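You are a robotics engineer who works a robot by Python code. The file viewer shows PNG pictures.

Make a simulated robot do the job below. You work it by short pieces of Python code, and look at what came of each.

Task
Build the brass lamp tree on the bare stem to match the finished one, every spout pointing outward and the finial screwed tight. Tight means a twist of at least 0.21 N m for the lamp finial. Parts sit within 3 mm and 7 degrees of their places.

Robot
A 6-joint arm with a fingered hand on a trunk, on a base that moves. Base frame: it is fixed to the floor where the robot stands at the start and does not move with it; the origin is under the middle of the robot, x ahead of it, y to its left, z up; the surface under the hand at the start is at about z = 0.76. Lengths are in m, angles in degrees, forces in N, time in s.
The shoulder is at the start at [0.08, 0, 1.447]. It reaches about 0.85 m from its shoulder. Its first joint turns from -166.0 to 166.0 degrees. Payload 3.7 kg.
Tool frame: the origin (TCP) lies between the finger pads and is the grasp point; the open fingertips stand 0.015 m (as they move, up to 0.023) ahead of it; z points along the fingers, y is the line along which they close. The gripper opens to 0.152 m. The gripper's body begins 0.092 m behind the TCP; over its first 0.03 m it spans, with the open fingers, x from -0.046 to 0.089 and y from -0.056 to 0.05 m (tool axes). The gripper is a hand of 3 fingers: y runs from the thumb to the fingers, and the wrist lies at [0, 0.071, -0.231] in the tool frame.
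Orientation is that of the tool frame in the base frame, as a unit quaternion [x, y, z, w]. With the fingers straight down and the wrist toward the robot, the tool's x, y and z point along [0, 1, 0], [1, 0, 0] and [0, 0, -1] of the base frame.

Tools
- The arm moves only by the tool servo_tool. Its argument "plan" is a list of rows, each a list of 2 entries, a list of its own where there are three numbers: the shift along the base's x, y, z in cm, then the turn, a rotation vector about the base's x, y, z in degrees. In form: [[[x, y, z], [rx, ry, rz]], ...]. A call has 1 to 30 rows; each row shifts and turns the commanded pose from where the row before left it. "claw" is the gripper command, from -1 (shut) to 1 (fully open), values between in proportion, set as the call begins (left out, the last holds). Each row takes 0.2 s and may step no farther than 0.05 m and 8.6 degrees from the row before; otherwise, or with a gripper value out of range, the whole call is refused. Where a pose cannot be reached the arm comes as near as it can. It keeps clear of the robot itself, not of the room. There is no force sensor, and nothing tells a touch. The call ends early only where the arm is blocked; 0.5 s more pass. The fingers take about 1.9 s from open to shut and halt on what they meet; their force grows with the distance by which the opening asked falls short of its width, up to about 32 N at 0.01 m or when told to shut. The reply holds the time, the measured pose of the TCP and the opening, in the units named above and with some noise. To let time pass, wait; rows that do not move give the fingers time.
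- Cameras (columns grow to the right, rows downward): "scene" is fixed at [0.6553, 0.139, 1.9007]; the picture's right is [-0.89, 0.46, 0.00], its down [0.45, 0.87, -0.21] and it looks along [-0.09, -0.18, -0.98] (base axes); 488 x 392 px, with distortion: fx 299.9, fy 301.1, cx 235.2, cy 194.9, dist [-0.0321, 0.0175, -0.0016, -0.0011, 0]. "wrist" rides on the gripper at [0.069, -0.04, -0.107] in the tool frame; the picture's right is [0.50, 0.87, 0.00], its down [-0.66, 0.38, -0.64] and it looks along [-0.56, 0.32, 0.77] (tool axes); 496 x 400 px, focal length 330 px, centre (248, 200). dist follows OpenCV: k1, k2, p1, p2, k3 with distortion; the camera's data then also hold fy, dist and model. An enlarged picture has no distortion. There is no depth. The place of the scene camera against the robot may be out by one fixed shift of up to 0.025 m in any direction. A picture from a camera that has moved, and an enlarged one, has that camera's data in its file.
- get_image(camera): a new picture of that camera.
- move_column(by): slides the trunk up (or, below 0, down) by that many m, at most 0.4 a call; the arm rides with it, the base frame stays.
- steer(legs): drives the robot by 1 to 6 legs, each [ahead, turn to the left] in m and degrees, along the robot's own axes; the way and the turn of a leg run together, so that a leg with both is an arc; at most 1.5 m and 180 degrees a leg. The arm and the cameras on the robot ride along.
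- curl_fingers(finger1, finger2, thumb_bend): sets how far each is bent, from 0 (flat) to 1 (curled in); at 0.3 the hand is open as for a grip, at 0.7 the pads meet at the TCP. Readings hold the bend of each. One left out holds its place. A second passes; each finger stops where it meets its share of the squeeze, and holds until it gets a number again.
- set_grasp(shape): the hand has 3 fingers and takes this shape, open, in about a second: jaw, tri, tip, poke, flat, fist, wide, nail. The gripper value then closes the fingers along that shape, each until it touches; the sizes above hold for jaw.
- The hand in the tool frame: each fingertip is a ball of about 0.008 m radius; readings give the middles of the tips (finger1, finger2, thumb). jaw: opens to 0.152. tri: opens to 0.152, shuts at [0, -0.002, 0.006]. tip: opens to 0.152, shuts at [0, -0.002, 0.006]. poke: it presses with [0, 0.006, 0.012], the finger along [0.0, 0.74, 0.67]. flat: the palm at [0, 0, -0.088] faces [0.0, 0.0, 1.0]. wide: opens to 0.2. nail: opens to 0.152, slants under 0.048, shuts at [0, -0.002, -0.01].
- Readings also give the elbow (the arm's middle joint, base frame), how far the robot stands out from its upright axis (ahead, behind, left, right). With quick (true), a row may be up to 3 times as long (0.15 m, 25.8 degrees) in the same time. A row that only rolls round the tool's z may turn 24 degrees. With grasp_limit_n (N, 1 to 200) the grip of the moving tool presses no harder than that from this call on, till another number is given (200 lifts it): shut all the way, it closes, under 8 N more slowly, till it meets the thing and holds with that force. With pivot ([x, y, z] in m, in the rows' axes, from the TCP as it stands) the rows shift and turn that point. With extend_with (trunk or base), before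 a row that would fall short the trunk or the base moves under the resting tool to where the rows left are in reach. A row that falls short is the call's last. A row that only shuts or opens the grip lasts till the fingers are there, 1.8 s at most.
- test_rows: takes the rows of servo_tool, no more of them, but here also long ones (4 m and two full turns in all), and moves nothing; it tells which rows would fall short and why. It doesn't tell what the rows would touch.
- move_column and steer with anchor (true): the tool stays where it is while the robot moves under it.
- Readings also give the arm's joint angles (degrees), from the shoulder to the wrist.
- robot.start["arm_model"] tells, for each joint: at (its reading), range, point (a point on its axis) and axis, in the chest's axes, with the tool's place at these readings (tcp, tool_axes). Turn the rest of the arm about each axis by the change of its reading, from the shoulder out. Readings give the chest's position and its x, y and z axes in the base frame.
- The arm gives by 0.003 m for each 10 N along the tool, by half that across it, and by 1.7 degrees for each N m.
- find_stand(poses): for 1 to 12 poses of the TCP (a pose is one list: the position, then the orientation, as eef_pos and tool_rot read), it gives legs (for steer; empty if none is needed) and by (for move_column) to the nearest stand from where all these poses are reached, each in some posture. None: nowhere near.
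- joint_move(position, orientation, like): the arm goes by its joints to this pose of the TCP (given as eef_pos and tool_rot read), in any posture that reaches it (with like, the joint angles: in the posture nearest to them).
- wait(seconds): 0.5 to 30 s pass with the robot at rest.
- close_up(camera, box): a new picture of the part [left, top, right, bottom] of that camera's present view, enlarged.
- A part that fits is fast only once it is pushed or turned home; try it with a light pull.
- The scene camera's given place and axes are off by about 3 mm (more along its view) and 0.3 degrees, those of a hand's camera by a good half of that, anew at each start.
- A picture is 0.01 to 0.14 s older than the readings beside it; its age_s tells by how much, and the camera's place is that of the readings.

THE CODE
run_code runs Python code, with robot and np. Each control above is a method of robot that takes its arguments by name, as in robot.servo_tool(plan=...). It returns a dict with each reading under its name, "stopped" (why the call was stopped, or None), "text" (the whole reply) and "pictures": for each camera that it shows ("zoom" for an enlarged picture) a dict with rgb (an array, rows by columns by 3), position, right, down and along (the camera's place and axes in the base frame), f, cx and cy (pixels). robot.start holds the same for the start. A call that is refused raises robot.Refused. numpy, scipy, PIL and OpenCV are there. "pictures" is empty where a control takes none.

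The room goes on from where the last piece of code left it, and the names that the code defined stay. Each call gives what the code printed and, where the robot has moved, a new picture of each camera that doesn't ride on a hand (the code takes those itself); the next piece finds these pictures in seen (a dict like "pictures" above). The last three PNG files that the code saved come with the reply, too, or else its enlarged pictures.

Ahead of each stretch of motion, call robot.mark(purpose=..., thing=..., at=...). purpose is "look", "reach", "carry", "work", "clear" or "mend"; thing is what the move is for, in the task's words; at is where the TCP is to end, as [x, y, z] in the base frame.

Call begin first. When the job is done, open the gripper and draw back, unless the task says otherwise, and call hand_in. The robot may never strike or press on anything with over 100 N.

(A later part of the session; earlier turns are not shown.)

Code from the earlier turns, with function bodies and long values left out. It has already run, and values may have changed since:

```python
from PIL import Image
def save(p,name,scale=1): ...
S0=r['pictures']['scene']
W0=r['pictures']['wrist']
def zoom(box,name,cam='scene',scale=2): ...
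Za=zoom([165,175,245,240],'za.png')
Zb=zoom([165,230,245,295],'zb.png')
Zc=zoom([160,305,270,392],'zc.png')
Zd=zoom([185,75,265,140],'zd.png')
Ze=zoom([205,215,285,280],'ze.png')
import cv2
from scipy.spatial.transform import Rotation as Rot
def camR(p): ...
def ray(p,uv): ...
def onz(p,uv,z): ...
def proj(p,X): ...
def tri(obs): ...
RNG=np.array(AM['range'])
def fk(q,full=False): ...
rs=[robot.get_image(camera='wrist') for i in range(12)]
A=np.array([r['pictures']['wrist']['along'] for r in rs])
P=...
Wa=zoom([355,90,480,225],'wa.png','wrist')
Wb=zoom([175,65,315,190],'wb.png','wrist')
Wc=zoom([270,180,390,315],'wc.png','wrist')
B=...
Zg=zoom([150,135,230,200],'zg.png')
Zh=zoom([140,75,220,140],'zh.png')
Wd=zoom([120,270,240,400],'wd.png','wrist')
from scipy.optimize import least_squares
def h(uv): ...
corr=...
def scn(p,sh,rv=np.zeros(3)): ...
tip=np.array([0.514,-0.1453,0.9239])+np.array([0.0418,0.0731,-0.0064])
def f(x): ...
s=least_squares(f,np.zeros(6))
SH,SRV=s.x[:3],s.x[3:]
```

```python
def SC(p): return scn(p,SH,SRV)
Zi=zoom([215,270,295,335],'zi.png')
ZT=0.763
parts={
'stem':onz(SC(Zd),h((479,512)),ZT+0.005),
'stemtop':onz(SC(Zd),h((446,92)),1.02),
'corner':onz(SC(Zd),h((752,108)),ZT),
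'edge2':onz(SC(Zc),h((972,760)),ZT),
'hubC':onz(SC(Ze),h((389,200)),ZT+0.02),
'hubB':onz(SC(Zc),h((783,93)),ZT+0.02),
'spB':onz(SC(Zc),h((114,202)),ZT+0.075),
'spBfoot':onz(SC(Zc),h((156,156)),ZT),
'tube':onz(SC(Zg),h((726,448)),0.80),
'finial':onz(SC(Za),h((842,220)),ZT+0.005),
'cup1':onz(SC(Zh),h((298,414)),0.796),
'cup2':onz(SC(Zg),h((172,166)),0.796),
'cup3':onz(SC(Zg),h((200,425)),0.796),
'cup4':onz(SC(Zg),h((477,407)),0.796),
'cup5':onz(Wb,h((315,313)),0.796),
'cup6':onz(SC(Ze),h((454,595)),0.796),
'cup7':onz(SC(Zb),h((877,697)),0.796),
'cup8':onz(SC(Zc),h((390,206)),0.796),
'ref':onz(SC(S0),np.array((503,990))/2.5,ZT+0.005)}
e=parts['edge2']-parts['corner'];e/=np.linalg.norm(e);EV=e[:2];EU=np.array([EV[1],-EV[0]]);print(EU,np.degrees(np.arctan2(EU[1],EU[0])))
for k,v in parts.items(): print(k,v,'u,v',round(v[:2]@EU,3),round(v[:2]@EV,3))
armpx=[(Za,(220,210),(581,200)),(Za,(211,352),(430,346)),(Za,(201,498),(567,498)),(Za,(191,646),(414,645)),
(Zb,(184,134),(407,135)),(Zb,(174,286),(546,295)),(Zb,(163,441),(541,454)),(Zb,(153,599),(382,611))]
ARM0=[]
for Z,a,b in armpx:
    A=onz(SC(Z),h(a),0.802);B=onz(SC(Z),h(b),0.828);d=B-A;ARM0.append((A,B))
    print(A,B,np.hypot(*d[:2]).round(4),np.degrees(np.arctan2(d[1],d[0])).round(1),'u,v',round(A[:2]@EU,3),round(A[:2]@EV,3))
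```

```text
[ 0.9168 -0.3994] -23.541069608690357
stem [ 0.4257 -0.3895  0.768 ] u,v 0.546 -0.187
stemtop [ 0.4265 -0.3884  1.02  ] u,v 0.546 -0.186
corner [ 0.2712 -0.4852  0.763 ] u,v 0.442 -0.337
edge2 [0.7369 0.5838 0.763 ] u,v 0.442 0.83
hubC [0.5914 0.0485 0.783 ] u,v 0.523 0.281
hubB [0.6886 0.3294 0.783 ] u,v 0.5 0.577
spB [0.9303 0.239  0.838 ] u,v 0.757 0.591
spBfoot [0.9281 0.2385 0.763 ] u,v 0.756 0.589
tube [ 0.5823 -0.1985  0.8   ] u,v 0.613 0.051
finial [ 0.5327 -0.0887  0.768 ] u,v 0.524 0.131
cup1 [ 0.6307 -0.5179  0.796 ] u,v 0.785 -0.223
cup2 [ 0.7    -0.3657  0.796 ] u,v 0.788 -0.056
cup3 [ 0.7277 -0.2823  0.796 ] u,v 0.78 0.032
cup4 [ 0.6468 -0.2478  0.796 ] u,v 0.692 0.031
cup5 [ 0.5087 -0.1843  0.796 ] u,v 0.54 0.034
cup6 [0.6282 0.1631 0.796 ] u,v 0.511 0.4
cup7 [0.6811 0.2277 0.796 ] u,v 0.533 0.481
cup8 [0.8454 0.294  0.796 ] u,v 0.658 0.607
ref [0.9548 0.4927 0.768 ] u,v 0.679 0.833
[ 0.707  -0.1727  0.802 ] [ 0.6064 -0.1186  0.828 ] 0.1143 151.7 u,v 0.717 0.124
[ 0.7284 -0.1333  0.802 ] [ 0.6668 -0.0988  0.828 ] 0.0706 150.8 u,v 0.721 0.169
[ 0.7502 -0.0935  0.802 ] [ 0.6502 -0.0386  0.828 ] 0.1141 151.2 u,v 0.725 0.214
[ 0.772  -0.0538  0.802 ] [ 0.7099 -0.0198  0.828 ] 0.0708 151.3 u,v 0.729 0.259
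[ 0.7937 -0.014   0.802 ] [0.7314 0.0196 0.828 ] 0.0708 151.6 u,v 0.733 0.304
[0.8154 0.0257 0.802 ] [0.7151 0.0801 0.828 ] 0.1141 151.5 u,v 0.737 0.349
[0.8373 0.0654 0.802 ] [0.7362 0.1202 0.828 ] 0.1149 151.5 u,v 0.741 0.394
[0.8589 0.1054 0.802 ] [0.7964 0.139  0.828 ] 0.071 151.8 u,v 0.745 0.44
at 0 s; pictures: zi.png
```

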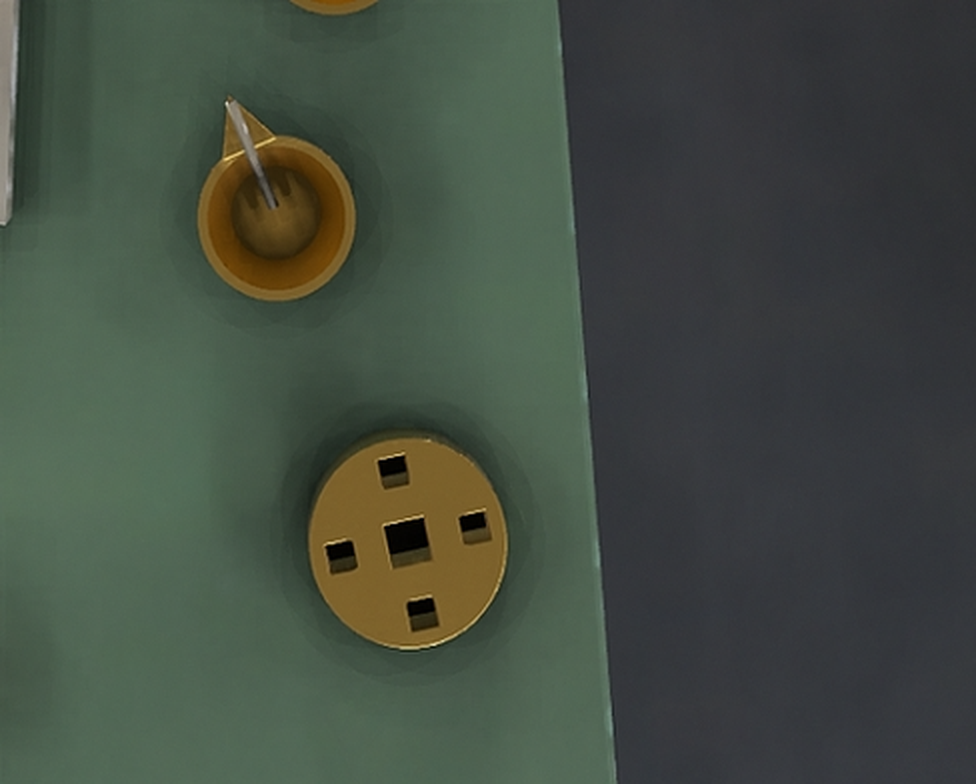

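```python
def Rz(a): return Rot.from_euler('z',a,degrees=True).as_matrix()
def Ry(a): return Rot.from_euler('y',a,degrees=True).as_matrix()
RD=np.array([[0,1,0],[1,0,0],[0,0,-1.]])
def Rpsi(psi): return Rz(psi)@RD
p0,R0,P0,A0=fk([0]*7,True)
WT=R0.T@(P0[5]-p0); SHO=P0[1].copy()
L1v=P0[3]-P0[1];L2v=P0[5]-P0[3];L1=np.linalg.norm(L1v);L2=np.linalg.norm(L2v)
a1=np.degrees(np.arctan2(L1v[0],-L1v[2]));a2=np.degrees(np.arctan2(L2v[0],-L2v[2]))
def wrap(a): return (np.array(a)+180)%360-180
def ik_c(p,R,flip=False):
    W=p+R@WT-SHO; q1=-np.degrees(np.arctan2(W[1],W[0])); rho=np.hypot(W[0],W[1]); d=np.hypot(rho,W[2])
    if d>=L1+L2-1e-6 or d<0.15: return None
    be=np.degrees(np.arctan2(rho,-W[2]))
    g1=np.degrees(np.arccos((L1**2+d*d-L2**2)/(2*L1*d)));g2=np.degrees(np.arccos((L2**2+d*d-L1**2)/(2*L2*d)))
    q2=be-g1-a1; q4=be+g2-a2-q2
    Rf=Rz(-q1)@Ry(-(q2+q4)); M=Rf.T@R@R0.T
    import warnings
    with warnings.catch_warnings():
        warnings.simplefilter('ignore')
        a,b,c=Rot.from_matrix(M).as_euler('ZYZ',degrees=True)
    q5,q6,q7=-a,-b,-c
    if flip: q5,q6,q7=wrap(q5+180),-q6,wrap(q7+180)
    return np.array([q1,q2,0,q4,q5,q6,q7])
def margin(q):
    if q is None: return -99
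    m=np.minimum(q-RNG[:,0],RNG[:,1]-q); m[2]=999; m[3]=min(m[3],q[3]-14); return m.min()
def ik(p,R,base,H,flip=False):
    Rb=Rz(base[2]); return ik_c(Rb.T@(np.array(p)-np.array([base[0],base[1],H])),Rb.T@R,flip)
print(ik([0.514,-0.1453,0.9239],RD,(0,0,0),1.4483),L1,L2,a1,a2,WT)
def uv(u,v): return u*EU+v*EV
def psimap(p,base,H):
    return ''.join('#' if (m:=margin(ik(p,Rpsi(a),base,H)))>3 else ('+' if m>0 else '.') for a in range(-180,180,5))
hdr=''.join(f'{a:<6d}' for a in range(-180,180,30))
for base in [(*uv(0.13,0.05),-23.5)]:
  for H in (1.47,1.35,1.22):
    print(base,H);print(' '*12,hdr)
    for k in ['stem']:
        for z in (0.89,0.98,1.07): print(f'{k:7s}{z:5.2f}',psimap([*parts[k][:2],z],base,H))
    for k in ['cup1','cup2','cup5','cup6','cup7','hubC']: print(f'{k:12s}',psimap([*parts[k][:2],0.79],base,H))
    for i in (0,7): print(f'arm{i:<9d}',psimap([*(ARM0[i][0]+ARM0[i][1])[:2]/2,0.81],base,H))
```

```text
[  16.0691   48.3151    0.       28.6726  -11.356  -115.4302  -17.3744] 0.3431476212943928 0.2640659318264752 5.858984607474192 -7.621198267185961 [-0.      0.0707 -0.2306]
(np.float64(0.13915093776802556), np.float64(-0.006084120172964495), -23.5) 1.47
             -180  -150  -120  -90   -60   -30   0     30    60    90    120   150   
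stem    0.89 #################++++++++++++++++##########################+..##########
stem    0.98 ########+................................+#################...+#########
stem    1.07 ###+..........................................+###########+....#########
cup1         ........................................................................
cup2         ........................................................................
cup5         ##################################################################+.####
cup6         #####.#######.........................................................##
cup7         ........................................................................
hubC         ##..###################................................#################
arm0         ##########...............................................############.+#
arm7         ........................................................................
(np.float64(0.13915093776802556), np.float64(-0.006084120172964495), -23.5) 1.35
             -180  -150  -120  -90   -60   -30   0     30    60    90    120   150   
stem    0.89 ######+...................................+################...+#########
stem    0.98 #+.............................................++#########+....#########
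stem    1.07 ........................................................................
cup1         ........................................................................
cup2         ........................................................................
cup5         ################+............................+####################..+###
cup6         ####+..#########################....................####################
cup7         #####..+###########...............................................######
hubC         #+..+#####################+........................+####################
arm0         #############################..........#############################+..#
arm7         ........................................................................
(np.float64(0.13915093776802556), np.float64(-0.006084120172964495), -23.5) 1.22
             -180  -150  -120  -90   -60   -30   0     30    60    90    120   150   
stem    0.89 ..................................................+++#####.....+#####++.
stem    0.98 ........................................................................
stem    1.07 ........................................................................
cup1         ..........................................................###+..####....
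cup2         #########..........................................#############...+####
cup5         #########+...........................................+###########+...+##
cup6         ###+...+###############++..................................+############
cup7         ####+...######################.........................#################
hubC         #....#############+........................................+############
arm0         ##############+.....................................+##############+...+
arm7         ##...######.........................................................####
at 0 s; pictures: none, as the robot has not moved
```

```python
Zj=zoom([240,110,400,250],'zj.png')
def overlay(p,curves,name,scale=2,cols=None,pts=None):
    im=cv2.resize(p['rgb'],None,fx=scale,fy=scale,interpolation=cv2.INTER_CUBIC).copy()
    for i,c in enumerate(curves):
        q=(proj(p,c)+0.5)*scale-0.5
        col=cols[i] if cols else (255,0,255)
        if len(q)==1: cv2.drawMarker(im,tuple(int(round(x)) for x in q[0]),col,cv2.MARKER_CROSS,12,1)
        else: cv2.polylines(im,[np.round(q*16).astype(np.int32)],False,col,1,cv2.LINE_AA,4)
    if name: Image.fromarray(im).save(name)
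    return im
def circ(c,r,n=64,R=np.eye(3)):
    a=np.linspace(0,2*np.pi,n+1);return np.array(c)+np.stack([r*np.cos(a),r*np.sin(a),0*a],1)@R.T
overlay(SC(Zj),[circ((0,0,z),0.268) for z in (0.03,0.25)]+[circ((0,0,0.03),0.304)],'zj.png',cols=[(255,0,0),(0,255,0),(255,255,0)]);
```

```text
at 0 s; pictures: zj.png
```

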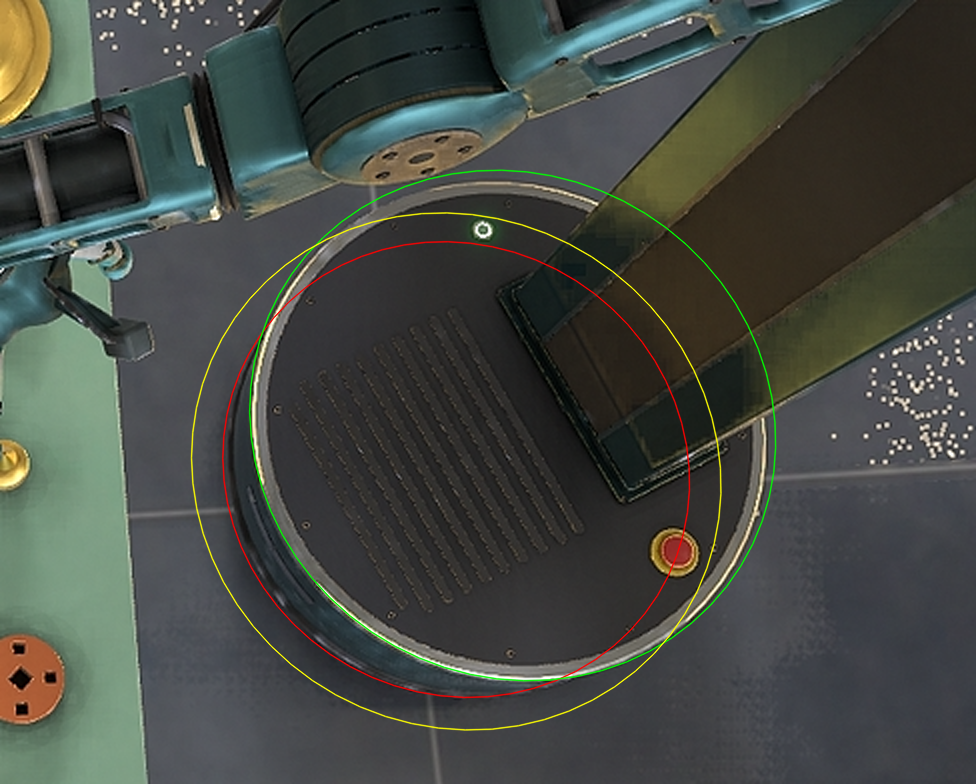

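```python
ST=parts['stem'][:2].copy()
def dirv(a): return np.array([np.cos(np.radians(a)),np.sin(np.radians(a))])
Hs=np.arange(1.10,1.476,0.0125)
def best(p,psis,base,dz=(0,0.03)):
    b=(-99,None,None)
    for a in np.atleast_1d(psis):
        for H in Hs:
            m=min(margin(ik([p[0],p[1],p[2]+d],Rpsi(a),base,H)) for d in dz)
            if m>b[0]: b=(round(float(m),1),int(a),round(float(H),3))
    return b
for vb in (0.08,0.14,0.2):
  for hd in (-23.5,0,15):
    base=(*uv(0.153,vb),hd); out={}
    for al in (-23.5,66.5,156.5,246.5): out[f'L{al}']=best([*(ST+0.075*dirv(al)),0.89],al-90,base)
    for i in (0,6): out[f'arm{i}']=best([*(ARM0[i][0]+ARM0[i][1])[:2]/2,0.815],61.5,base)
    out['hubB']=best([*parts['hubB'][:2],0.79],np.arange(100,200,20),base)
    out['cup1']=best([*parts['cup1'][:2],0.805],np.arange(60,150,15),base,dz=(0,))
    print(vb,hd,np.round(base,3),{k:(v[0],v[2]) for k,v in out.items()})
```

```text
0.08 -23.5 [  0.172   0.012 -23.5  ] {'L-23.5': (4.7, 1.437), 'L66.5': (-12.3, 1.475), 'L156.5': (39.8, 1.475), 'L246.5': (43.9, 1.475), 'arm0': (20.4, 1.437), 'arm6': (-11.3, 1.125), 'hubB': (37.1, 1.275), 'cup1': (32.6, 1.125)}
0.08 0 [0.172 0.012 0.   ] {'L-23.5': (-0.6, 1.387), 'L66.5': (-8.3, 1.475), 'L156.5': (40.9, 1.475), 'L246.5': (43.0, 1.462), 'arm0': (21.9, 1.437), 'arm6': (-6.1, 1.2), 'hubB': (37.8, 1.325), 'cup1': (18.6, 1.1)}
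0.08 15 [ 0.172  0.012 15.   ] {'L-23.5': (-2.3, 1.35), 'L66.5': (-4.8, 1.475), 'L156.5': (40.6, 1.475), 'L246.5': (41.7, 1.437), 'arm0': (22.7, 1.425), 'arm6': (-6.0, 1.2), 'hubB': (38.1, 1.312), 'cup1': (5.9, 1.113)}
0.14 -23.5 [  0.196   0.067 -23.5  ] {'L-23.5': (-2.4, 1.362), 'L66.5': (-5.5, 1.475), 'L156.5': (37.5, 1.475), 'L246.5': (40.3, 1.437), 'arm0': (23.2, 1.437), 'arm6': (-2.3, 1.262), 'hubB': (39.3, 1.337), 'cup1': (15.0, 1.125)}
0.14 0 [0.196 0.067 0.   ] {'L-23.5': (-7.6, 1.287), 'L66.5': (0.2, 1.475), 'L156.5': (36.0, 1.475), 'L246.5': (37.6, 1.4), 'arm0': (26.4, 1.437), 'arm6': (0.3, 1.287), 'hubB': (42.0, 1.362), 'cup1': (-99, None)}
0.14 15 [ 0.196  0.067 15.   ] {'L-23.5': (-13.4, 1.175), 'L66.5': (-1.2, 1.45), 'L156.5': (36.4, 1.475), 'L246.5': (34.8, 1.362), 'arm0': (26.6, 1.425), 'arm6': (1.5, 1.287), 'hubB': (43.5, 1.375), 'cup1': (-99, None)}
0.2 -23.5 [  0.22    0.122 -23.5  ] {'L-23.5': (-12.3, 1.212), 'L66.5': (1.1, 1.462), 'L156.5': (33.4, 1.475), 'L246.5': (33.8, 1.375), 'arm0': (27.7, 1.437), 'arm6': (6.4, 1.337), 'hubB': (44.1, 1.387), 'cup1': (-99, None)}
0.2 0 [0.22  0.122 0.   ] {'L-23.5': (-99, None), 'L66.5': (-0.5, 1.425), 'L156.5': (33.1, 1.475), 'L246.5': (30.4, 1.312), 'arm0': (28.8, 1.425), 'arm6': (8.5, 1.35), 'hubB': (46.6, 1.412), 'cup1': (-99, None)}
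0.2 15 [ 0.22   0.122 15.   ] {'L-23.5': (-99, None), 'L66.5': (-3.1, 1.387), 'L156.5': (34.3, 1.475), 'L246.5': (28.2, 1.25), 'arm0': (29.3, 1.412), 'arm6': (8.1, 1.35), 'hubB': (49.2, 1.412), 'cup1': (-99, None)}
at 0 s; pictures: none, as the robot has not moved
```

```python
from scipy.ndimage import gaussian_filter1d
c40,s40=np.cos(np.radians(40)),np.sin(np.radians(40));c30,s30=np.cos(np.radians(30)),0.5
CAMR=np.array([[s30,c30,0],[-c30*c40,s30*c40,-s40],[-c30*s40,s30*s40,c40]]).T
CAMP=np.array([0.0693,-0.04,-0.107])
def toolpose(p):
    R=camR(p)@CAMR.T; return np.array(p['position'])-R@CAMP,R
def camfrom(P,R,f=329.9):
    C=R@CAMR; return dict(position=P+R@CAMP,right=C[:,0],down=C[:,1],along=C[:,2],f=f,cx=248.,cy=200.)
def yawtilt(R):
    z=R[:,2]; ax=np.cross([0,0,-1.],z); n=np.linalg.norm(ax); rv=ax/max(n,1e-12)*np.arctan2(n,-z[2])
    Rv=Rot.from_rotvec(-rv).as_matrix()@R
    return np.degrees(np.arctan2(Rv[1,1],Rv[0,1])),np.degrees(rv[:2])
def mkR(psi,t=(0,0)): return Rot.from_rotvec(np.radians([t[0],t[1],0])).as_matrix()@Rpsi(psi)
def tiltto(az,deg): return deg*np.array([np.sin(np.radians(az)),-np.cos(np.radians(az))])  # fingers lean toward az
class St: pass
G=St(); G.last=robot.start; G.psi=0.; G.log=[]
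def upd(r=None,show=True):
    if r is not None: G.last=r
    r=G.last
    G.W=robot.get_image(camera='wrist')['pictures']['wrist']
    G.P,G.R=toolpose(G.W); y,G.t=yawtilt(G.R); G.psi=G.psi+float(wrap(y-G.psi))
    ca=np.array(r['chest axes']); G.base=(r['chest position'][0],r['chest position'][1],np.degrees(np.arctan2(ca[0,1],ca[0,0]))); G.H=r['chest position'][2]
    G.log.append((r['clock'],G.P.copy(),np.array(r['eef_pos']),G.psi))
    if show: print(f"t={r['clock']} P={G.P} eef={r['eef_pos']} psi={G.psi:.2f} tilt={G.t.round(2)} w={r['width']} H={G.H} base={np.round(G.base,4)} q={r['joint angles']} stopped={r['stopped']}")
    return r
def path(wps,vmax=0.045,wmax=8.0,blend=0.03,ease=True,base=None,H=None,start=None,autotilt=True,vend=None):
    """wps: list of (pos,psi[,tilt]); returns poses, one per row"""
    base=base or G.base;H=H or G.H
    st=start if start is not None else np.r_[G.P,G.psi,G.t]
    X=np.array([st]+[np.r_[w[0],w[1],(w[2] if len(w)>2 else (0,0))] for w in wps],float)
    def cost(D): return np.maximum(np.linalg.norm(D[:,:3],axis=1)/vmax,np.linalg.norm(D[:,3:],axis=1)/wmax)
    s=np.r_[0,np.cumsum(np.maximum(cost(np.diff(X,axis=0)),1e-6))]
    ds=0.02;S=np.linspace(0,s[-1],max(int(s[-1]/ds),20)+1);Y=np.stack([np.interp(S,s,X[:,k]) for k in range(6)],1)
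    def smooth(Y,sig):
        n=min(int(4*sig)+1,len(Y)-1);Z=np.r_[2*Y[0]-Y[n:0:-1],Y,2*Y[-1]-Y[-2:-n-2:-1]]
        Z=gaussian_filter1d(Z,sig,axis=0,mode='nearest')[n:n+len(Y)];w=np.linspace(0,1,len(Y))[:,None]
        return Z+(Y[0]-Z[0])*(1-w)+(Y[-1]-Z[-1])*w
    if len(X)>2 and blend>0: Y=smooth(Y,blend/vmax/ds)
    if autotilt:
        sh=np.array(base[:2])+0.08*dirv(base[2]);idx=np.unique(np.r_[np.arange(0,len(Y),10),len(Y)-1]);need=[]
        az=np.degrees(np.arctan2(Y[:,1]-sh[1],Y[:,0]-sh[0]))
        for i in idx:
            for T in range(0,61,2):
                q=ik(Y[i,:3],mkR(Y[i,3],Y[i,4:]+tiltto(az[i],T)),base,H)
                if q is not None and q[5]>-112 and q[3]>19: break
            else: T=0
            need.append(T)
        need=np.interp(np.arange(len(Y)),idx,need)
        if need.max()>0 and need[-1]==0:
            env=np.max(need[None,:]-np.abs(S[:,None]-S[None,:])*3.0,axis=1).clip(0)
            env=np.minimum(env,np.minimum(S*7,(S[-1]-S)*7));env=smooth(env[:,None],25)[:,0]
            Y[:,4:]+=np.array([tiltto(a,T) for a,T in zip(az,env)])
    Rs=Rot.from_matrix([mkR(y[3],y[4:]) for y in Y])
    c=np.maximum(np.linalg.norm(np.diff(Y[:,:3],axis=0),axis=1)/vmax,np.degrees((Rs[1:]*Rs[:-1].inv()).magnitude())/wmax)
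    s=np.r_[0,np.cumsum(np.maximum(c,1e-9))];L=s[-1]
    n=1
    while True:
        w=np.minimum(np.minimum((np.arange(n)+1)*0.5,(n-np.arange(n))*0.4),1) if ease else np.ones(n)
        if w.sum()>=L: break
        n+=1
    T=np.cumsum(w)/w.sum()*L
    return np.r_[[st],np.stack([np.interp(T,s,Y[:,k]) for k in range(6)],1)]
def rows(Y):
    out=[]
    for a,b in zip(Y[:-1],Y[1:]):
        rv=Rot.from_matrix(mkR(b[3],b[4:])@mkR(a[3],a[4:]).T).as_rotvec(degrees=True)
        out.append([[round(float(x),4) for x in (b[:3]-a[:3])*100],[round(float(x),4) for x in rv]])
    return out
def check(Y,base=None,H=None,verbose=False):
    base=base or G.base;H=H or G.H
    Q=[ik(y[:3],mkR(y[3],y[4:]),base,H) for y in Y];m=[margin(q) for q in Q]
    jump=max([np.abs(a-b).max() for a,b in zip(Q[:-1],Q[1:]) if a is not None and b is not None]+[0])
    print(f'rows {len(Y)-1} min margin {min(m[1:]):.1f} end margin {m[-1]:.1f} max joint step {jump:.1f} max tilt {np.linalg.norm(Y[:,4:],axis=1).max():.1f}')
    if verbose:
        for y,q in zip(Y,Q): print(y.round(3),None if q is None else q.round(0))
    return min(m[1:])>0 and jump<45
def run(Y,claw=None,**kw):
    R=rows(Y);k=int(np.ceil(len(R)/30));n=int(np.ceil(len(R)/k))
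    for i in range(0,len(R),n):
        if claw is not None and i==0: r=robot.servo_tool(plan=R[i:i+n],claw=float(claw),**kw)
        else: r=robot.servo_tool(plan=R[i:i+n],**kw)
        if r['stopped']: print('STOPPED',r['stopped']);break
    G.psi=Y[-1,3]; G.cmd=Y[-1].copy(); upd(r); return r
def clawfor(w): return 2*w/0.152-1
upd()
base1=(0.172,0.0007,0.)
st=np.r_[G.P+[0.172,0,0],0,0,0]
LK=(np.array([0.675,0.15,0.97]),122,tiltto(55,20))
Y=path([LK],base=base1,start=st);check(Y,base1,verbose=True)
C=camfrom(LK[0],mkR(LK[1],LK[2]));ref=parts['ref']
print(proj(C,[[*ref[:2],z] for z in (0.76,0.86,0.96,1.06)]),proj(C,[[*(ref[:2]+0.17*dirv(a)),0.92] for a in (-23.5,66.5,156.5,246.5)]),proj(C,[parts['hubB'],parts['spB']]))
```

```text
t=0.0 P=[ 0.5138 -0.1452  0.9235] eef=[0.5155, -0.1469, 0.9225] psi=-0.07 tilt=[-0.05 -0.03] w=0.1522 H=1.4483 base=[-0.0002  0.0007  0.    ] q=[16.1, 48.5, 0.0, 28.2, -11.4, -115.2, -17.4] stopped=None
rows 18 min margin -7.0 end margin 24.5 max joint step 16.7 max tilt 27.7
[ 0.686 -0.145  0.923  0.     0.     0.   ] [  16.   48.    0.   28.  -11. -115.  -17.]
[ 0.686 -0.138  0.925  2.879 -0.393 -2.701] [  15.   42.    0.   43.  -13. -120.  -21.]
[ 0.685 -0.124  0.927  8.621 -0.964 -8.154] [  13.   34.    0.   60.  -15. -122.  -26.]
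[  0.685  -0.111   0.929  14.346  -1.242 -13.669] [  11.   28.    0.   71.  -17. -121.  -30.]
[  0.684  -0.097   0.931  20.067  -1.215 -19.233] [   9.   22.    0.   81.  -19. -118.  -33.]
[  0.683  -0.082   0.933  25.988  -0.782 -24.638] [   7.   17.    0.   88.  -20. -114.  -36.]
[  0.683  -0.065   0.936  33.355   0.768 -27.65 ] [   5.   14.    0.   93.  -22. -111.  -40.]
[  0.682  -0.045   0.939  41.401   3.168 -26.379] [   2.   14.    0.   94.  -24. -111.  -46.]
[  0.681  -0.026   0.942  49.31    5.405 -24.273] [  -1.   14.    0.   94.  -26. -110.  -52.]
[  0.681  -0.007   0.945  57.206   7.39  -22.051] [  -3.   14.    0.   95.  -27. -110.  -58.]
[  0.68    0.012   0.948  65.105   9.113 -19.789] [  -6.   15.    0.   95.  -28. -109.  -64.]
[  0.679   0.031   0.951  73.008  10.569 -17.507] [  -8.   15.    0.   95.  -29. -108.  -70.]
[  0.679   0.051   0.954  80.914  11.756 -15.221] [ -11.   16.    0.   95.  -30. -106.  -75.]
[  0.678   0.07    0.957  88.824  12.673 -12.951] [ -13.   16.    0.   95.  -30. -105.  -81.]
[  0.677   0.089   0.96   96.752  13.348 -10.811] [ -16.   17.    0.   95.  -30. -103.  -86.]
[  0.677   0.108   0.963 104.746  14.101  -9.988] [ -18.   16.    0.   96.  -30. -100.  -91.]
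[  0.676   0.127   0.966 112.604  15.122 -10.589] [-20.  15.   0.  98. -30. -96. -94.]
[  0.675   0.142   0.969 118.868  15.962 -11.177] [-22.  14.   0.  99. -29. -92. -97.]
[  0.675   0.15    0.97  122.     16.383 -11.472] [-23.  14.   0. 100. -29. -91. -99.]
[[208.3163 214.048 ]
 [202.371  265.6461]
 [195.2695 327.2775]
 [186.6384 402.184 ]] [[ 98.6169 299.0039]
 [215.9676 320.9255]
 [304.1136 303.6163]
 [167.2996 266.7939]] [[320.8121 124.6639]
 [ 93.2362 175.6313]]
at 0 s; pictures: none, as the robot has not moved
```

```python
def fkw(q,base,H):
    p,R=fk(q);Rb=Rz(base[2]);return Rb@p+[base[0],base[1],H],Rb@R
def smooth(Y,sig):
    n=min(int(4*sig)+1,len(Y)-1);Z=np.r_[2*Y[0]-Y[n:0:-1],Y,2*Y[-1]-Y[-2:-n-2:-1]]
    Z=gaussian_filter1d(Z,sig,axis=0,mode='nearest')[n:n+len(Y)];w=np.linspace(0,1,len(Y))[:,None]
    return Z+(Y[0]-Z[0])*(1-w)+(Y[-1]-Z[-1])*w
def W_(pos,psi,t=(0,0),J=False,v=None): return dict(x=np.r_[pos,psi,t].astype(float),J=J,v=v)
def path(wps,vmax=0.045,wmax=8.0,blend=0.5,ease=True,base=None,H=None,start=None):
    base=base or G.base;H=H or G.H
    st=np.array(start if start is not None else np.r_[G.P,G.psi,G.t],float)
    segs=[st[None]];V=[np.array([vmax])];cur=st
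    for w in wps:
        x=w['x'].copy();s=np.linspace(0,1,81)[1:,None]
        if w['J']:
            qa=ik(cur[:3],mkR(cur[3],cur[4:]),base,H);qb=ik(x[:3],mkR(x[3],x[4:]),base,H)
            assert qa is not None and qb is not None,(qa,qb)
            Z=[];ps=cur[3]
            for a in s[:,0]:
                p,R=fkw(qa+(qb-qa)*a,base,H);y,t=yawtilt(R);ps+=wrap(y-ps);Z.append(np.r_[p,ps,t])
            Z=np.array(Z);x[3]=Z[-1,3]+wrap(x[3]-Z[-1,3]);Z+=(x-Z[-1])*s
        else:
            x[3]=cur[3]+wrap(x[3]-cur[3]) if abs(x[3]-cur[3])>359 or abs(wrap(x[3]-cur[3]))<60 else x[3]
            Z=cur+(x-cur)*s
        segs.append(Z);V.append(np.full(len(Z),w['v'] or vmax));cur=Z[-1]
    Y=np.concatenate(segs);V=np.concatenate(V)
    def arc(Y,V):
        Rs=Rot.from_matrix([mkR(y[3],y[4:]) for y in Y])
        c=np.maximum(np.linalg.norm(np.diff(Y[:,:3],axis=0),axis=1)/V[1:],np.degrees((Rs[1:]*Rs[:-1].inv()).magnitude())/wmax)
        return np.r_[0,np.cumsum(np.maximum(c,1e-9))]
    s=arc(Y,V);ds=0.04;S=np.linspace(0,s[-1],max(int(s[-1]/ds),20)+1)
    Y=np.stack([np.interp(S,s,Y[:,k]) for k in range(6)],1);V=np.interp(S,s,V)
    if len(wps)>1 and blend>0: Y=smooth(Y,blend/(S[1]-S[0]))
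    s=arc(Y,V);L=s[-1];n=1
    while True:
        w=np.minimum(np.minimum((np.arange(n)+1)*0.5,(n-np.arange(n))*0.4),1) if ease else np.ones(n)
        if w.sum()>=L: break
        n+=1
    T=np.cumsum(w)/w.sum()*L
    return np.r_[[st],np.stack([np.interp(T,s,Y[:,k]) for k in range(6)],1)]
LK=W_([0.685,0.15,0.96],122,tiltto(55,25),J=True)
Y=path([LK],base=base1,start=st);check(Y,base1,verbose=True)
C=camfrom(LK['x'][:3],mkR(LK['x'][3],LK['x'][4:]))
print(proj(C,[[*ref[:2],z] for z in (0.76,0.86,0.96,1.06)]),proj(C,[[*(ref[:2]+0.17*dirv(a)),0.92] for a in (-23.5,66.5,156.5,246.5)]),proj(C,[parts['hubB'],parts['spB']]))
```

```text
rows 17 min margin 0.8 end margin 31.1 max joint step 5.1 max tilt 25.6
[ 0.686 -0.145  0.923  0.     0.     0.   ] [  16.   48.    0.   28.  -11. -115.  -17.]
[ 0.694 -0.136  0.92   3.474  0.717 -1.835] [  15.   47.    0.   31.  -12. -114.  -20.]
[ 0.708 -0.115  0.915 10.546  2.358 -5.176] [  13.   45.    0.   35.  -13. -112.  -25.]
[ 0.721 -0.094  0.912 17.78   4.235 -8.06 ] [  10.   43.    0.   40.  -14. -110.  -30.]
[  0.73   -0.073   0.91   25.169   6.279 -10.474] [   8.   40.    0.   44.  -15. -108.  -35.]
[  0.738  -0.051   0.909  32.704   8.418 -12.418] [   6.   38.    0.   49.  -16. -106.  -40.]
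[  0.743  -0.029   0.909  40.374  10.579 -13.902] [   3.   36.    0.   53.  -16. -104.  -45.]
[  0.745  -0.007   0.91   48.166  12.686 -14.95 ] [   1.   33.    0.   58.  -17. -102.  -50.]
[  0.746   0.014   0.912  56.063  14.671 -15.598] [  -1.   31.    0.   62.  -18. -100.  -55.]
[  0.744   0.035   0.915  64.047  16.467 -15.897] [ -4.  29.   0.  66. -19. -98. -60.]
[  0.74    0.055   0.919  72.096  18.02  -15.907] [ -6.  26.   0.  71. -20. -96. -65.]
[  0.735   0.074   0.924  80.188  19.281 -15.699] [ -8.  24.   0.  75. -21. -94. -70.]
[  0.728   0.092   0.929  88.298  20.219 -15.355] [-11.  22.   0.  80. -22. -92. -75.]
[  0.719   0.108   0.935  96.402  20.815 -14.958] [-13.  19.   0.  84. -23. -90. -80.]
[  0.71    0.123   0.942 104.473  21.065 -14.596] [-15.  17.   0.  89. -24. -88. -85.]
[  0.699   0.136   0.95  112.489  20.982 -14.355] [-18.  15.   0.  93. -25. -86. -90.]
[  0.69    0.146   0.956 118.845  20.692 -14.304] [-20.  13.   0.  97. -26. -85. -95.]
[  0.685   0.15    0.96  122.     20.479 -14.339] [-21.  12.   0.  99. -26. -84. -97.]
[[214.4099 195.2528]
 [208.8947 247.5157]
 [202.4861 308.2453]
 [194.9477 379.6803]] [[106.679  279.3844]
 [221.8482 299.1218]
 [310.2512 286.4646]
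 [175.3575 253.6515]] [[334.4018 109.7625]
 [ 98.3843 161.6444]]
at 0 s; pictures: none, as the robot has not moved
```

```python
robot.mark(purpose='reach',thing='brass hub',at=[0.689,0.329,0.79])
r=robot.steer(legs=[[0.17,0]]);print(r['text']);upd(r)
W1=G.W
LK=W_([0.69,0.15,0.96],129,tiltto(55,25),J=True)
Y=path([LK])
if check(Y) or True:
    robot.mark(purpose='look',thing='finished lamp tree',at=[0.69,0.15,0.96])
    r=run(Y);print(r['text'])
W2=G.W;save(W1,'w1.png',2);save(W2,'w2.png',2)
```

```text
clock: 1.7
eef_pos: [0.6833, -0.1494, 0.925]
tool_rot: [0.709, 0.705, 0.002, 0.001]
width: 0.1522
shape: jaw
bend: [0.3, 0.3, 0.3]
fingertips: [[0.0731, 0.0418, 0.0064], [-0.073, 0.0422, 0.006], [-0.0002, -0.0841, 0.0059]]
joint angles: [16.1, 48.5, 0.0, 28.2, -11.4, -115.2, -17.4]
elbow: [0.5189, -0.0816, 1.2475]
trunk travel left (down, up): [-0.808, 0.032]
robot x, y, heading: [0.1702, 0.0028, -0.3]
stands out: [0.64, 0.268, 0.304, 0.304]
chest position: [0.1689, -0.0007, 1.4479]
chest axes: [[1.0, -0.005, 0.0029], [0.005, 1.0, 0.0], [-0.0029, 0.0, 1.0]]
t=1.7 P=[ 0.6842 -0.15    0.9245] eef=[0.6833, -0.1494, 0.925] psi=-0.40 tilt=[-0.09 -0.18] w=0.1522 H=1.4479 base=[ 0.1689 -0.0007 -0.2865] q=[16.1, 48.5, 0.0, 28.2, -11.4, -115.2, -17.4] stopped=None
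rows 18 min margin 1.3 end margin 36.3 max joint step 5.1 max tilt 26.4
t=5.8 P=[0.692  0.15   0.9593] eef=[0.6909, 0.1513, 0.9578] psi=129.05 tilt=[ 20.37 -14.57] w=0.1522 H=1.4471 base=[ 0.1722 -0.0004 -0.275 ] q=[-20.7, 11.4, 0.0, 98.4, -25.2, -78.6, -101.8] stopped=None
clock: 5.8
eef_pos: [0.6909, 0.1513, 0.9578]
tool_rot: [-0.326, 0.92, 0.125, 0.177]
width: 0.1522
shape: jaw
bend: [0.3, 0.3, 0.3]
fingertips: [[0.0731, 0.0418, 0.0064], [-0.073, 0.0422, 0.006], [-0.0002, -0.0841, 0.0059]]
joint angles: [-20.7, 11.4, 0.0, 98.4, -25.2, -78.6, -101.8]
elbow: [0.3495, 0.0343, 1.1196]
joints allow a turn about the tool's z of: [60.0, -50.0]
trunk travel left (down, up): [-0.808, 0.032]
robot x, y, heading: [0.1703, 0.0028, -0.3]
stands out: [0.588, 0.268, 0.304, 0.304]
chest position: [0.1722, -0.0004, 1.4471]
chest axes: [[1.0, -0.0048, -0.0001], [0.0048, 1.0, 0.0], [0.0001, 0.0, 1.0]]
at 6 s; pictures: scene, w1.png, w2.png
```

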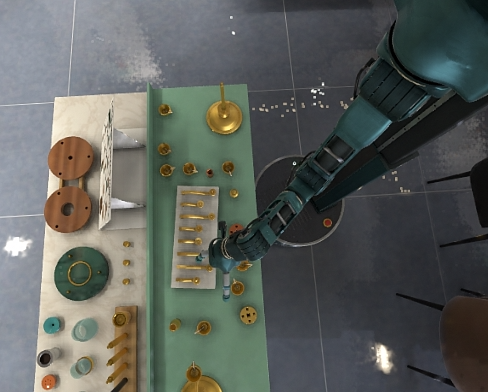

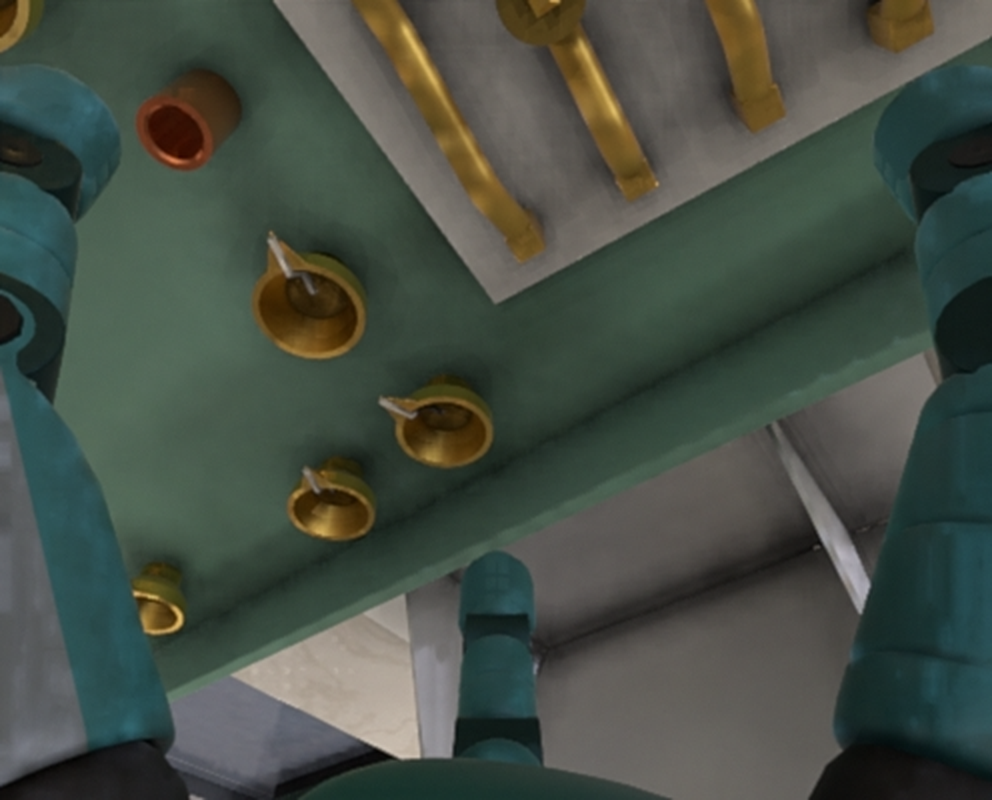

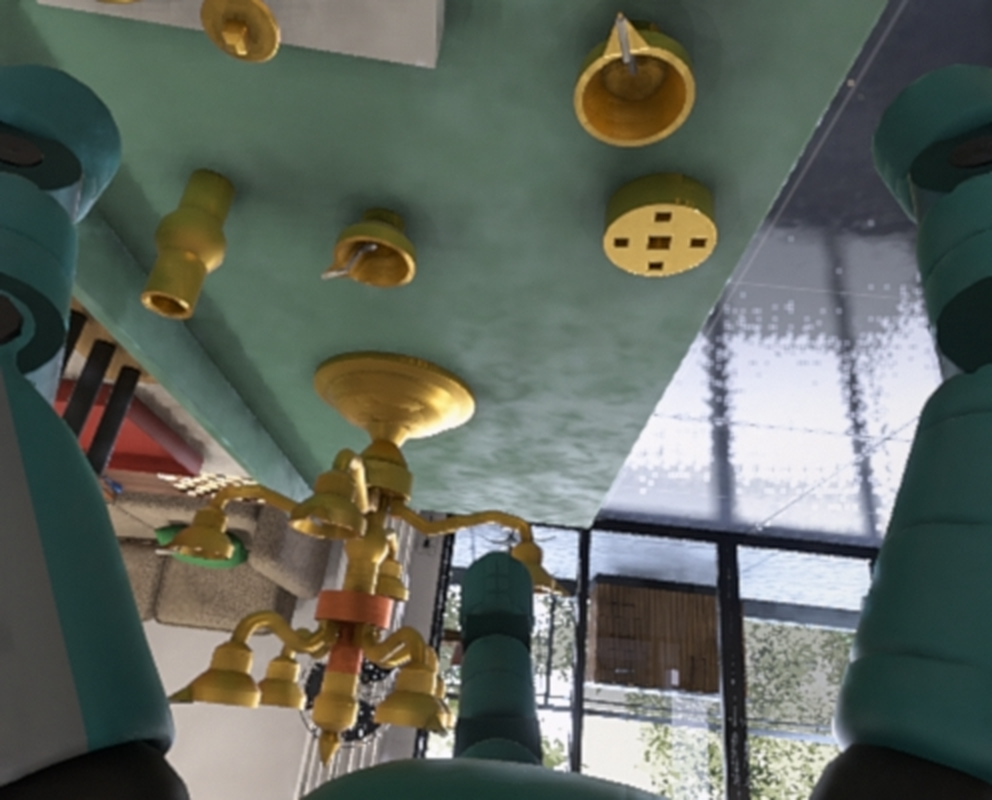

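```python
def zoomf(box,name,cam='wrist',scale=2,flip=True):
    Z=robot.close_up(camera=cam,box=[int(round(b)) for b in box])['pictures']['zoom']
    if name:
        im=Image.fromarray(Z['rgb']);im=im.resize((int(im.width*scale),int(im.height*scale)),Image.LANCZOS)
        if flip: im=im.rotate(180)
        im.save(name)
    return Z
R1=zoomf([70,170,290,390],'r1.png')
R2=zoomf([120,290,240,390],'r2.png')
R3=zoomf([130,205,250,305],'r3.png')
```

```text
at 6 s; pictures: r1.png, r2.png, r3.png
```

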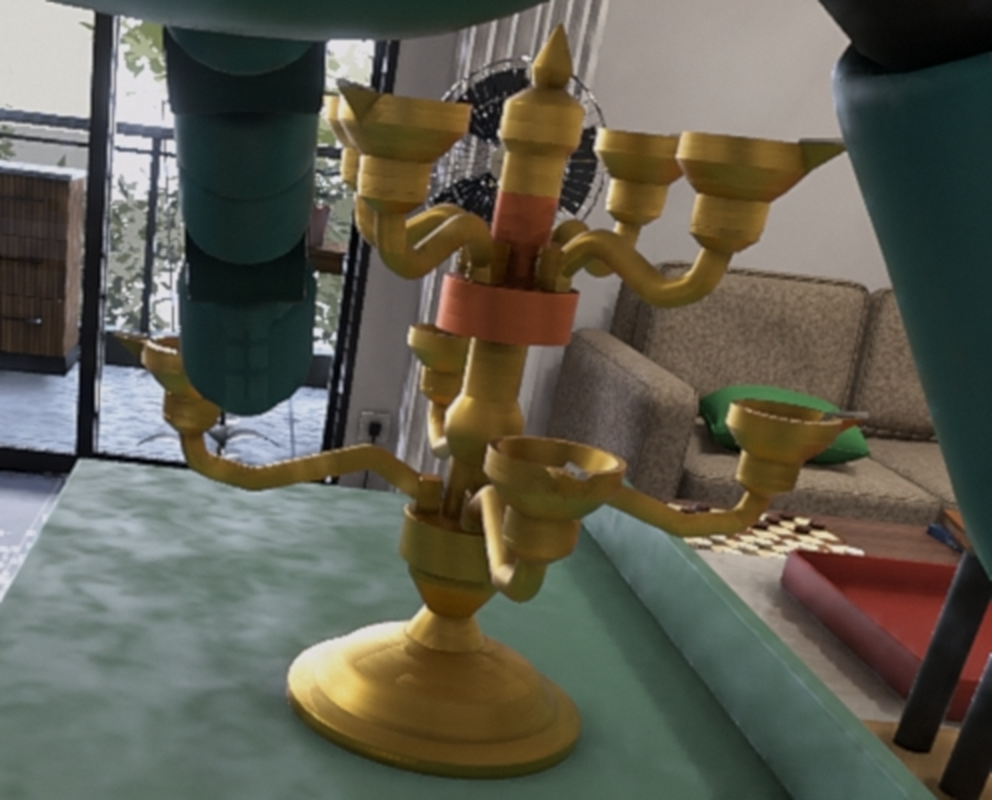

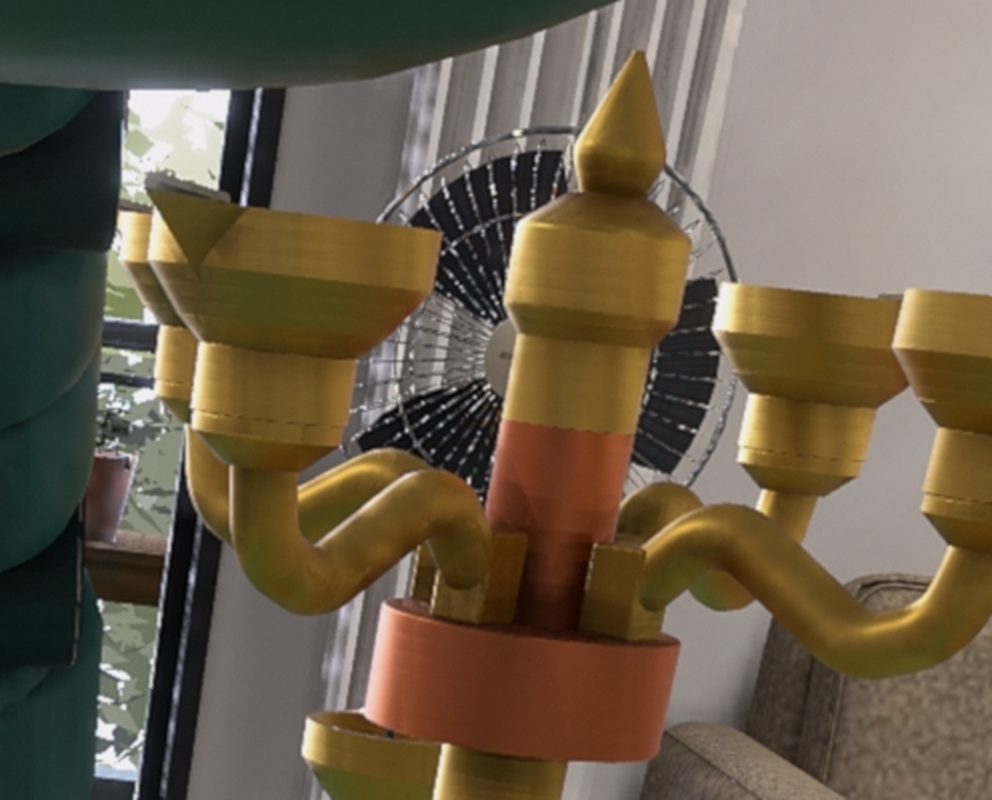

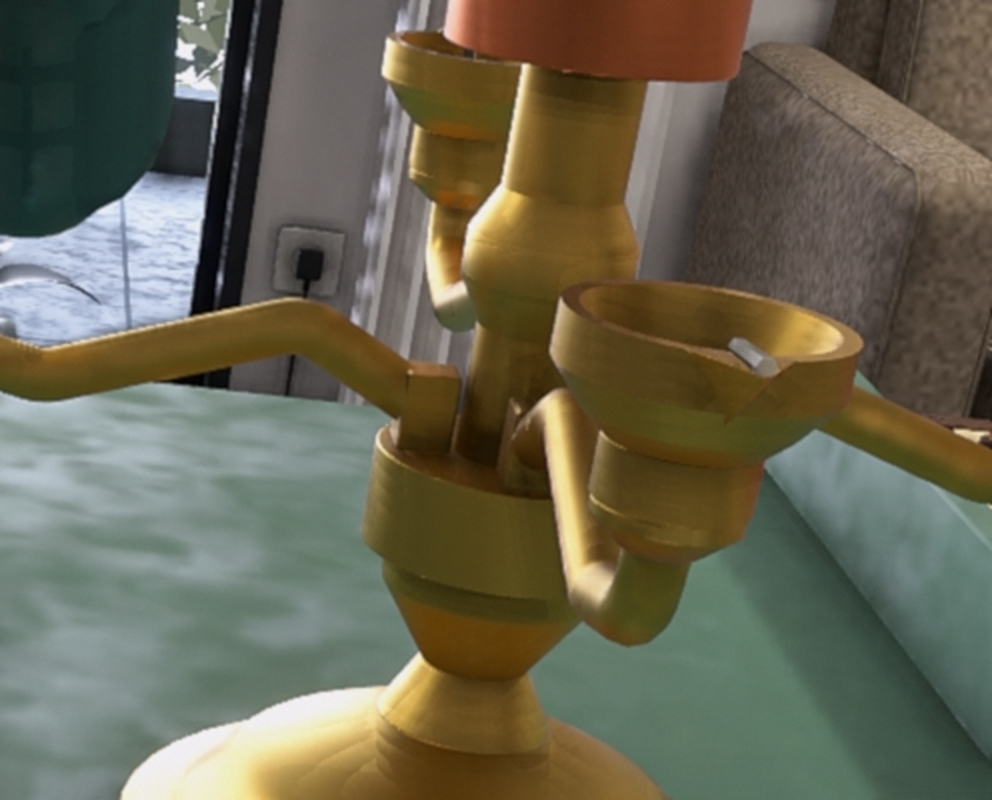

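```python
from scipy.ndimage import map_coordinates
def prep(p,sig=1.0):
    key='_f%.1f'%sig
    if key not in p:
        f=cv2.GaussianBlur(p['rgb'].astype(np.float32),(0,0),sig); p[key]=f
        hsv=cv2.cvtColor(cv2.GaussianBlur(p['rgb'],(0,0),1.5),cv2.COLOR_RGB2HSV).astype(int)
        teal=((hsv[...,0]>=80)&(hsv[...,0]<=110)&(hsv[...,1]>85)).astype(np.uint8)
        p['_occ']=cv2.dilate(cv2.morphologyEx(teal,cv2.MORPH_OPEN,np.ones((3,3))),np.ones((7,7)))>0
    return p[key]
def seg(a,b,n=8,m=0.12): return np.array(a,float)+(np.array(b,float)-np.array(a,float))*np.linspace(m,1-m,n)[:,None]
def square(c,w,ang,n=7,w2=None):
    w2=w if w2 is None else w2
    K=np.array([[w,w2,0],[-w,w2,0],[-w,-w2,0],[w,-w2,0]])/2@Rz(ang).T+np.array(c)
    return [seg(K[i],K[(i+1)%4],n) for i in range(4)]
def search(p,curves,k,thr=3.0):
    f=prep(p);Hh,Ww=f.shape[:2];out=[]
    ts=np.arange(-k,k+0.01,0.5)
    for c in curves:
        q=proj(p,c);t=np.gradient(q,axis=0);t/=np.linalg.norm(t,axis=1,keepdims=True)+1e-9;n=np.stack([-t[:,1],t[:,0]],1)
        g=0
        for o in (-1.5,0,1.5):
            s=q[:,None,:]+ts[None,:,None]*n[:,None,:]+o*t[:,None,:]
            v=np.stack([map_coordinates(f[...,ch],[s[...,1],s[...,0]],order=1,mode='nearest') for ch in range(3)],-1);g=g+v/3
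        g=np.linalg.norm(np.gradient(g,0.5,axis=1),axis=2)
        sc=g*np.exp(-0.5*(ts/(k*0.9))**2);j=np.argmax(sc[:,1:-1],1)+1;i=np.arange(len(q))
        a,b,cc=g[i,j-1],g[i,j],g[i,j+1];d=np.clip(0.5*(a-cc)/np.minimum(a-2*b+cc,-1e-6),-1,1)
        e=q+(ts[j]+0.5*d)[:,None]*n
        ok=(b>thr)&(b>=a)&(b>=cc)&(e[:,0]>3)&(e[:,0]<Ww-4)&(e[:,1]>3)&(e[:,1]<Hh-4)
        ei=np.clip(np.round(e).astype(int),0,[Ww-1,Hh-1]);ok&=~p['_occ'][ei[:,1],ei[:,0]]
        out.append((e,n,ok*np.clip(b/12,0.3,1)))
    return [np.concatenate([o[i] for o in out]) for i in range(3)]
def fit(views,model,x0,free,ks=(10,6,3,2),prior=None,quiet=False,thr=3.0):
    """model(x,view)->curves ; x0 dict ; free names ; prior {name:sigma}"""
    x=dict(x0);scale={n:(1. if n in('a','tx','ty') or n.startswith('ang') else 1e-3) for n in free}
    for k in ks:
      for it in range(2):
        E=[search(p,model(x,p),k,thr) for p in views]
        def res(v):
            y=dict(x);y.update({n:x[n]+v[i]*scale[n] for i,n in enumerate(free)})
            r=[((proj(p,np.concatenate(model(y,p)))-e)*n).sum(1)*w*p.get('wt',1) for p,(e,n,w) in zip(views,E)]
            if prior: r.append(np.array([(y[n]-x0[n])/s for n,s in prior.items()]))
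            return np.concatenate(r)
        s=least_squares(res,np.zeros(len(free)),loss='cauchy',f_scale=max(k/5,0.5),diff_step=None,x_scale=1.0)
        x.update({n:x[n]+s.x[i]*scale[n] for i,n in enumerate(free)})
    info=[]
    for p in views:
        e,n,w=search(p,model(x,p),3,thr);r=((proj(p,np.concatenate(model(x,p)))-e)*n).sum(1)
        info.append(f'{((w>0)&(np.abs(r)<1)).sum()}/{len(w)} med {np.median(np.abs(r[w>0])) if (w>0).any() else -1:.2f}')
    if not quiet: print({n:round(float(x[n]),4) for n in free},info)
    return x
def zoomat(X,size,cam='wrist',ref=None):
    """close-up centred on the 3D point X, size = metres across"""
    C=ref or (G.W if cam=='wrist' else SC(S0))
    c=proj(C,X)[0];d=np.dot(np.array(X)-C['position'],C['along']);Wd,Ht=(496,400) if cam=='wrist' else (488,392)
    w=float(np.clip(size/d*C['f'],Wd/6,Wd));hh=w*Ht/Wd
    l=float(np.clip(c[0]-w/2,0,Wd-w));t=float(np.clip(c[1]-hh/2,0,Ht-hh))
    Z=robot.close_up(camera=cam,box=[int(l),int(t),int(l+w),int(t+hh)])['pictures']['zoom']
    return SC(Z) if cam=='scene' else dict(Z)
def sheet(items,name,scale=1.5,cols=2):
    ims=[]
    for it in items:
        p,cv=it if isinstance(it,tuple) else (it,[])
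        im=overlay(p,cv,None,scale);im=cv2.resize(im,(int(496*scale),int(400*scale)))
        if abs(p['position'][2]-1.9)>0.05: im=im[::-1,::-1]
        ims.append(im)
    while len(ims)%cols and len(ims)>cols: ims.append(ims[0]*0)
    Image.fromarray(np.concatenate([np.concatenate(ims[i:i+cols],1) for i in range(0,len(ims),cols)],0)).save(name)
def frame(x): return np.array([x['x'],x['y'],x['z']]),Rot.from_rotvec(np.radians([x.get('tx',0),x.get('ty',0),0])).as_matrix()@Rz(x.get('a',0))
def place(x,curves):
    o,R=frame(x);return [o+c@R.T for c in curves]
def camlocal(x,p):
    o,R=frame(x);return R.T@(np.array(p['position'])-o)
def arc(r,z,a0,a1,n=24):
    a=np.radians(np.linspace(a0,a1,n));return np.stack([r*np.cos(a),r*np.sin(a),0*a+z],1)
def camaz(x,p):
    c=camlocal(x,p);return np.degrees(np.arctan2(c[1],c[0])),np.hypot(c[0],c[1])
def hub_model(x,p):   # origin: centre of the top face
    cs=[circ((0,0,0),x['R'],60)]+square((0,0,0),x['wc'],x['angc'])
    for k in range(4): cs+=square((*(x['rs']*dirv(90*k)),0),x['ws'],0,5)
    az,d=camaz(x,p)
    if d>0.08 and x.get('bottom',1): cs.append(arc(x['R'],-x['h'],az-60,az+60,20))
    return place(x,cs)
hb=dict(x=parts['hubB'][0],y=parts['hubB'][1],z=0.783,a=-15,R=0.0295,wc=0.013,angc=0,rs=0.0205,ws=0.009,h=0.02)
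Vs=zoomat(parts['hubB'],0.1,'scene');Vw=zoomat(parts['hubB'],0.085)
a=fit([Vs],hub_model,hb,['x','y','a'],ks=(12,8,5))
a=fit([Vs],hub_model,a,['x','y','a','R','wc','rs','ws'])
b=fit([Vw],hub_model,a,['x','y'],ks=(25,15,8))
b=fit([Vw],hub_model,b,['x','y','z','a','h','ws','wc'])
sheet([(Vs,hub_model(a,Vs)),(Vw,hub_model(b,Vw))],'f.png')
```

```text
{'x': 0.6889, 'y': 0.3297, 'a': -15.6068} ['122/189 med 0.47']
{'x': 0.689, 'y': 0.3297, 'a': -15.4489, 'R': 0.0295, 'wc': 0.0121, 'rs': 0.0202, 'ws': 0.0082} ['158/189 med 0.09']
{'x': 0.6913, 'y': 0.3331} ['84/189 med 0.49']
{'x': 0.6913, 'y': 0.3333, 'z': 0.7829, 'a': -15.2437, 'h': 0.0217, 'ws': 0.0086, 'wc': 0.0126} ['136/189 med 0.36']
at 6 s; pictures: f.png
```

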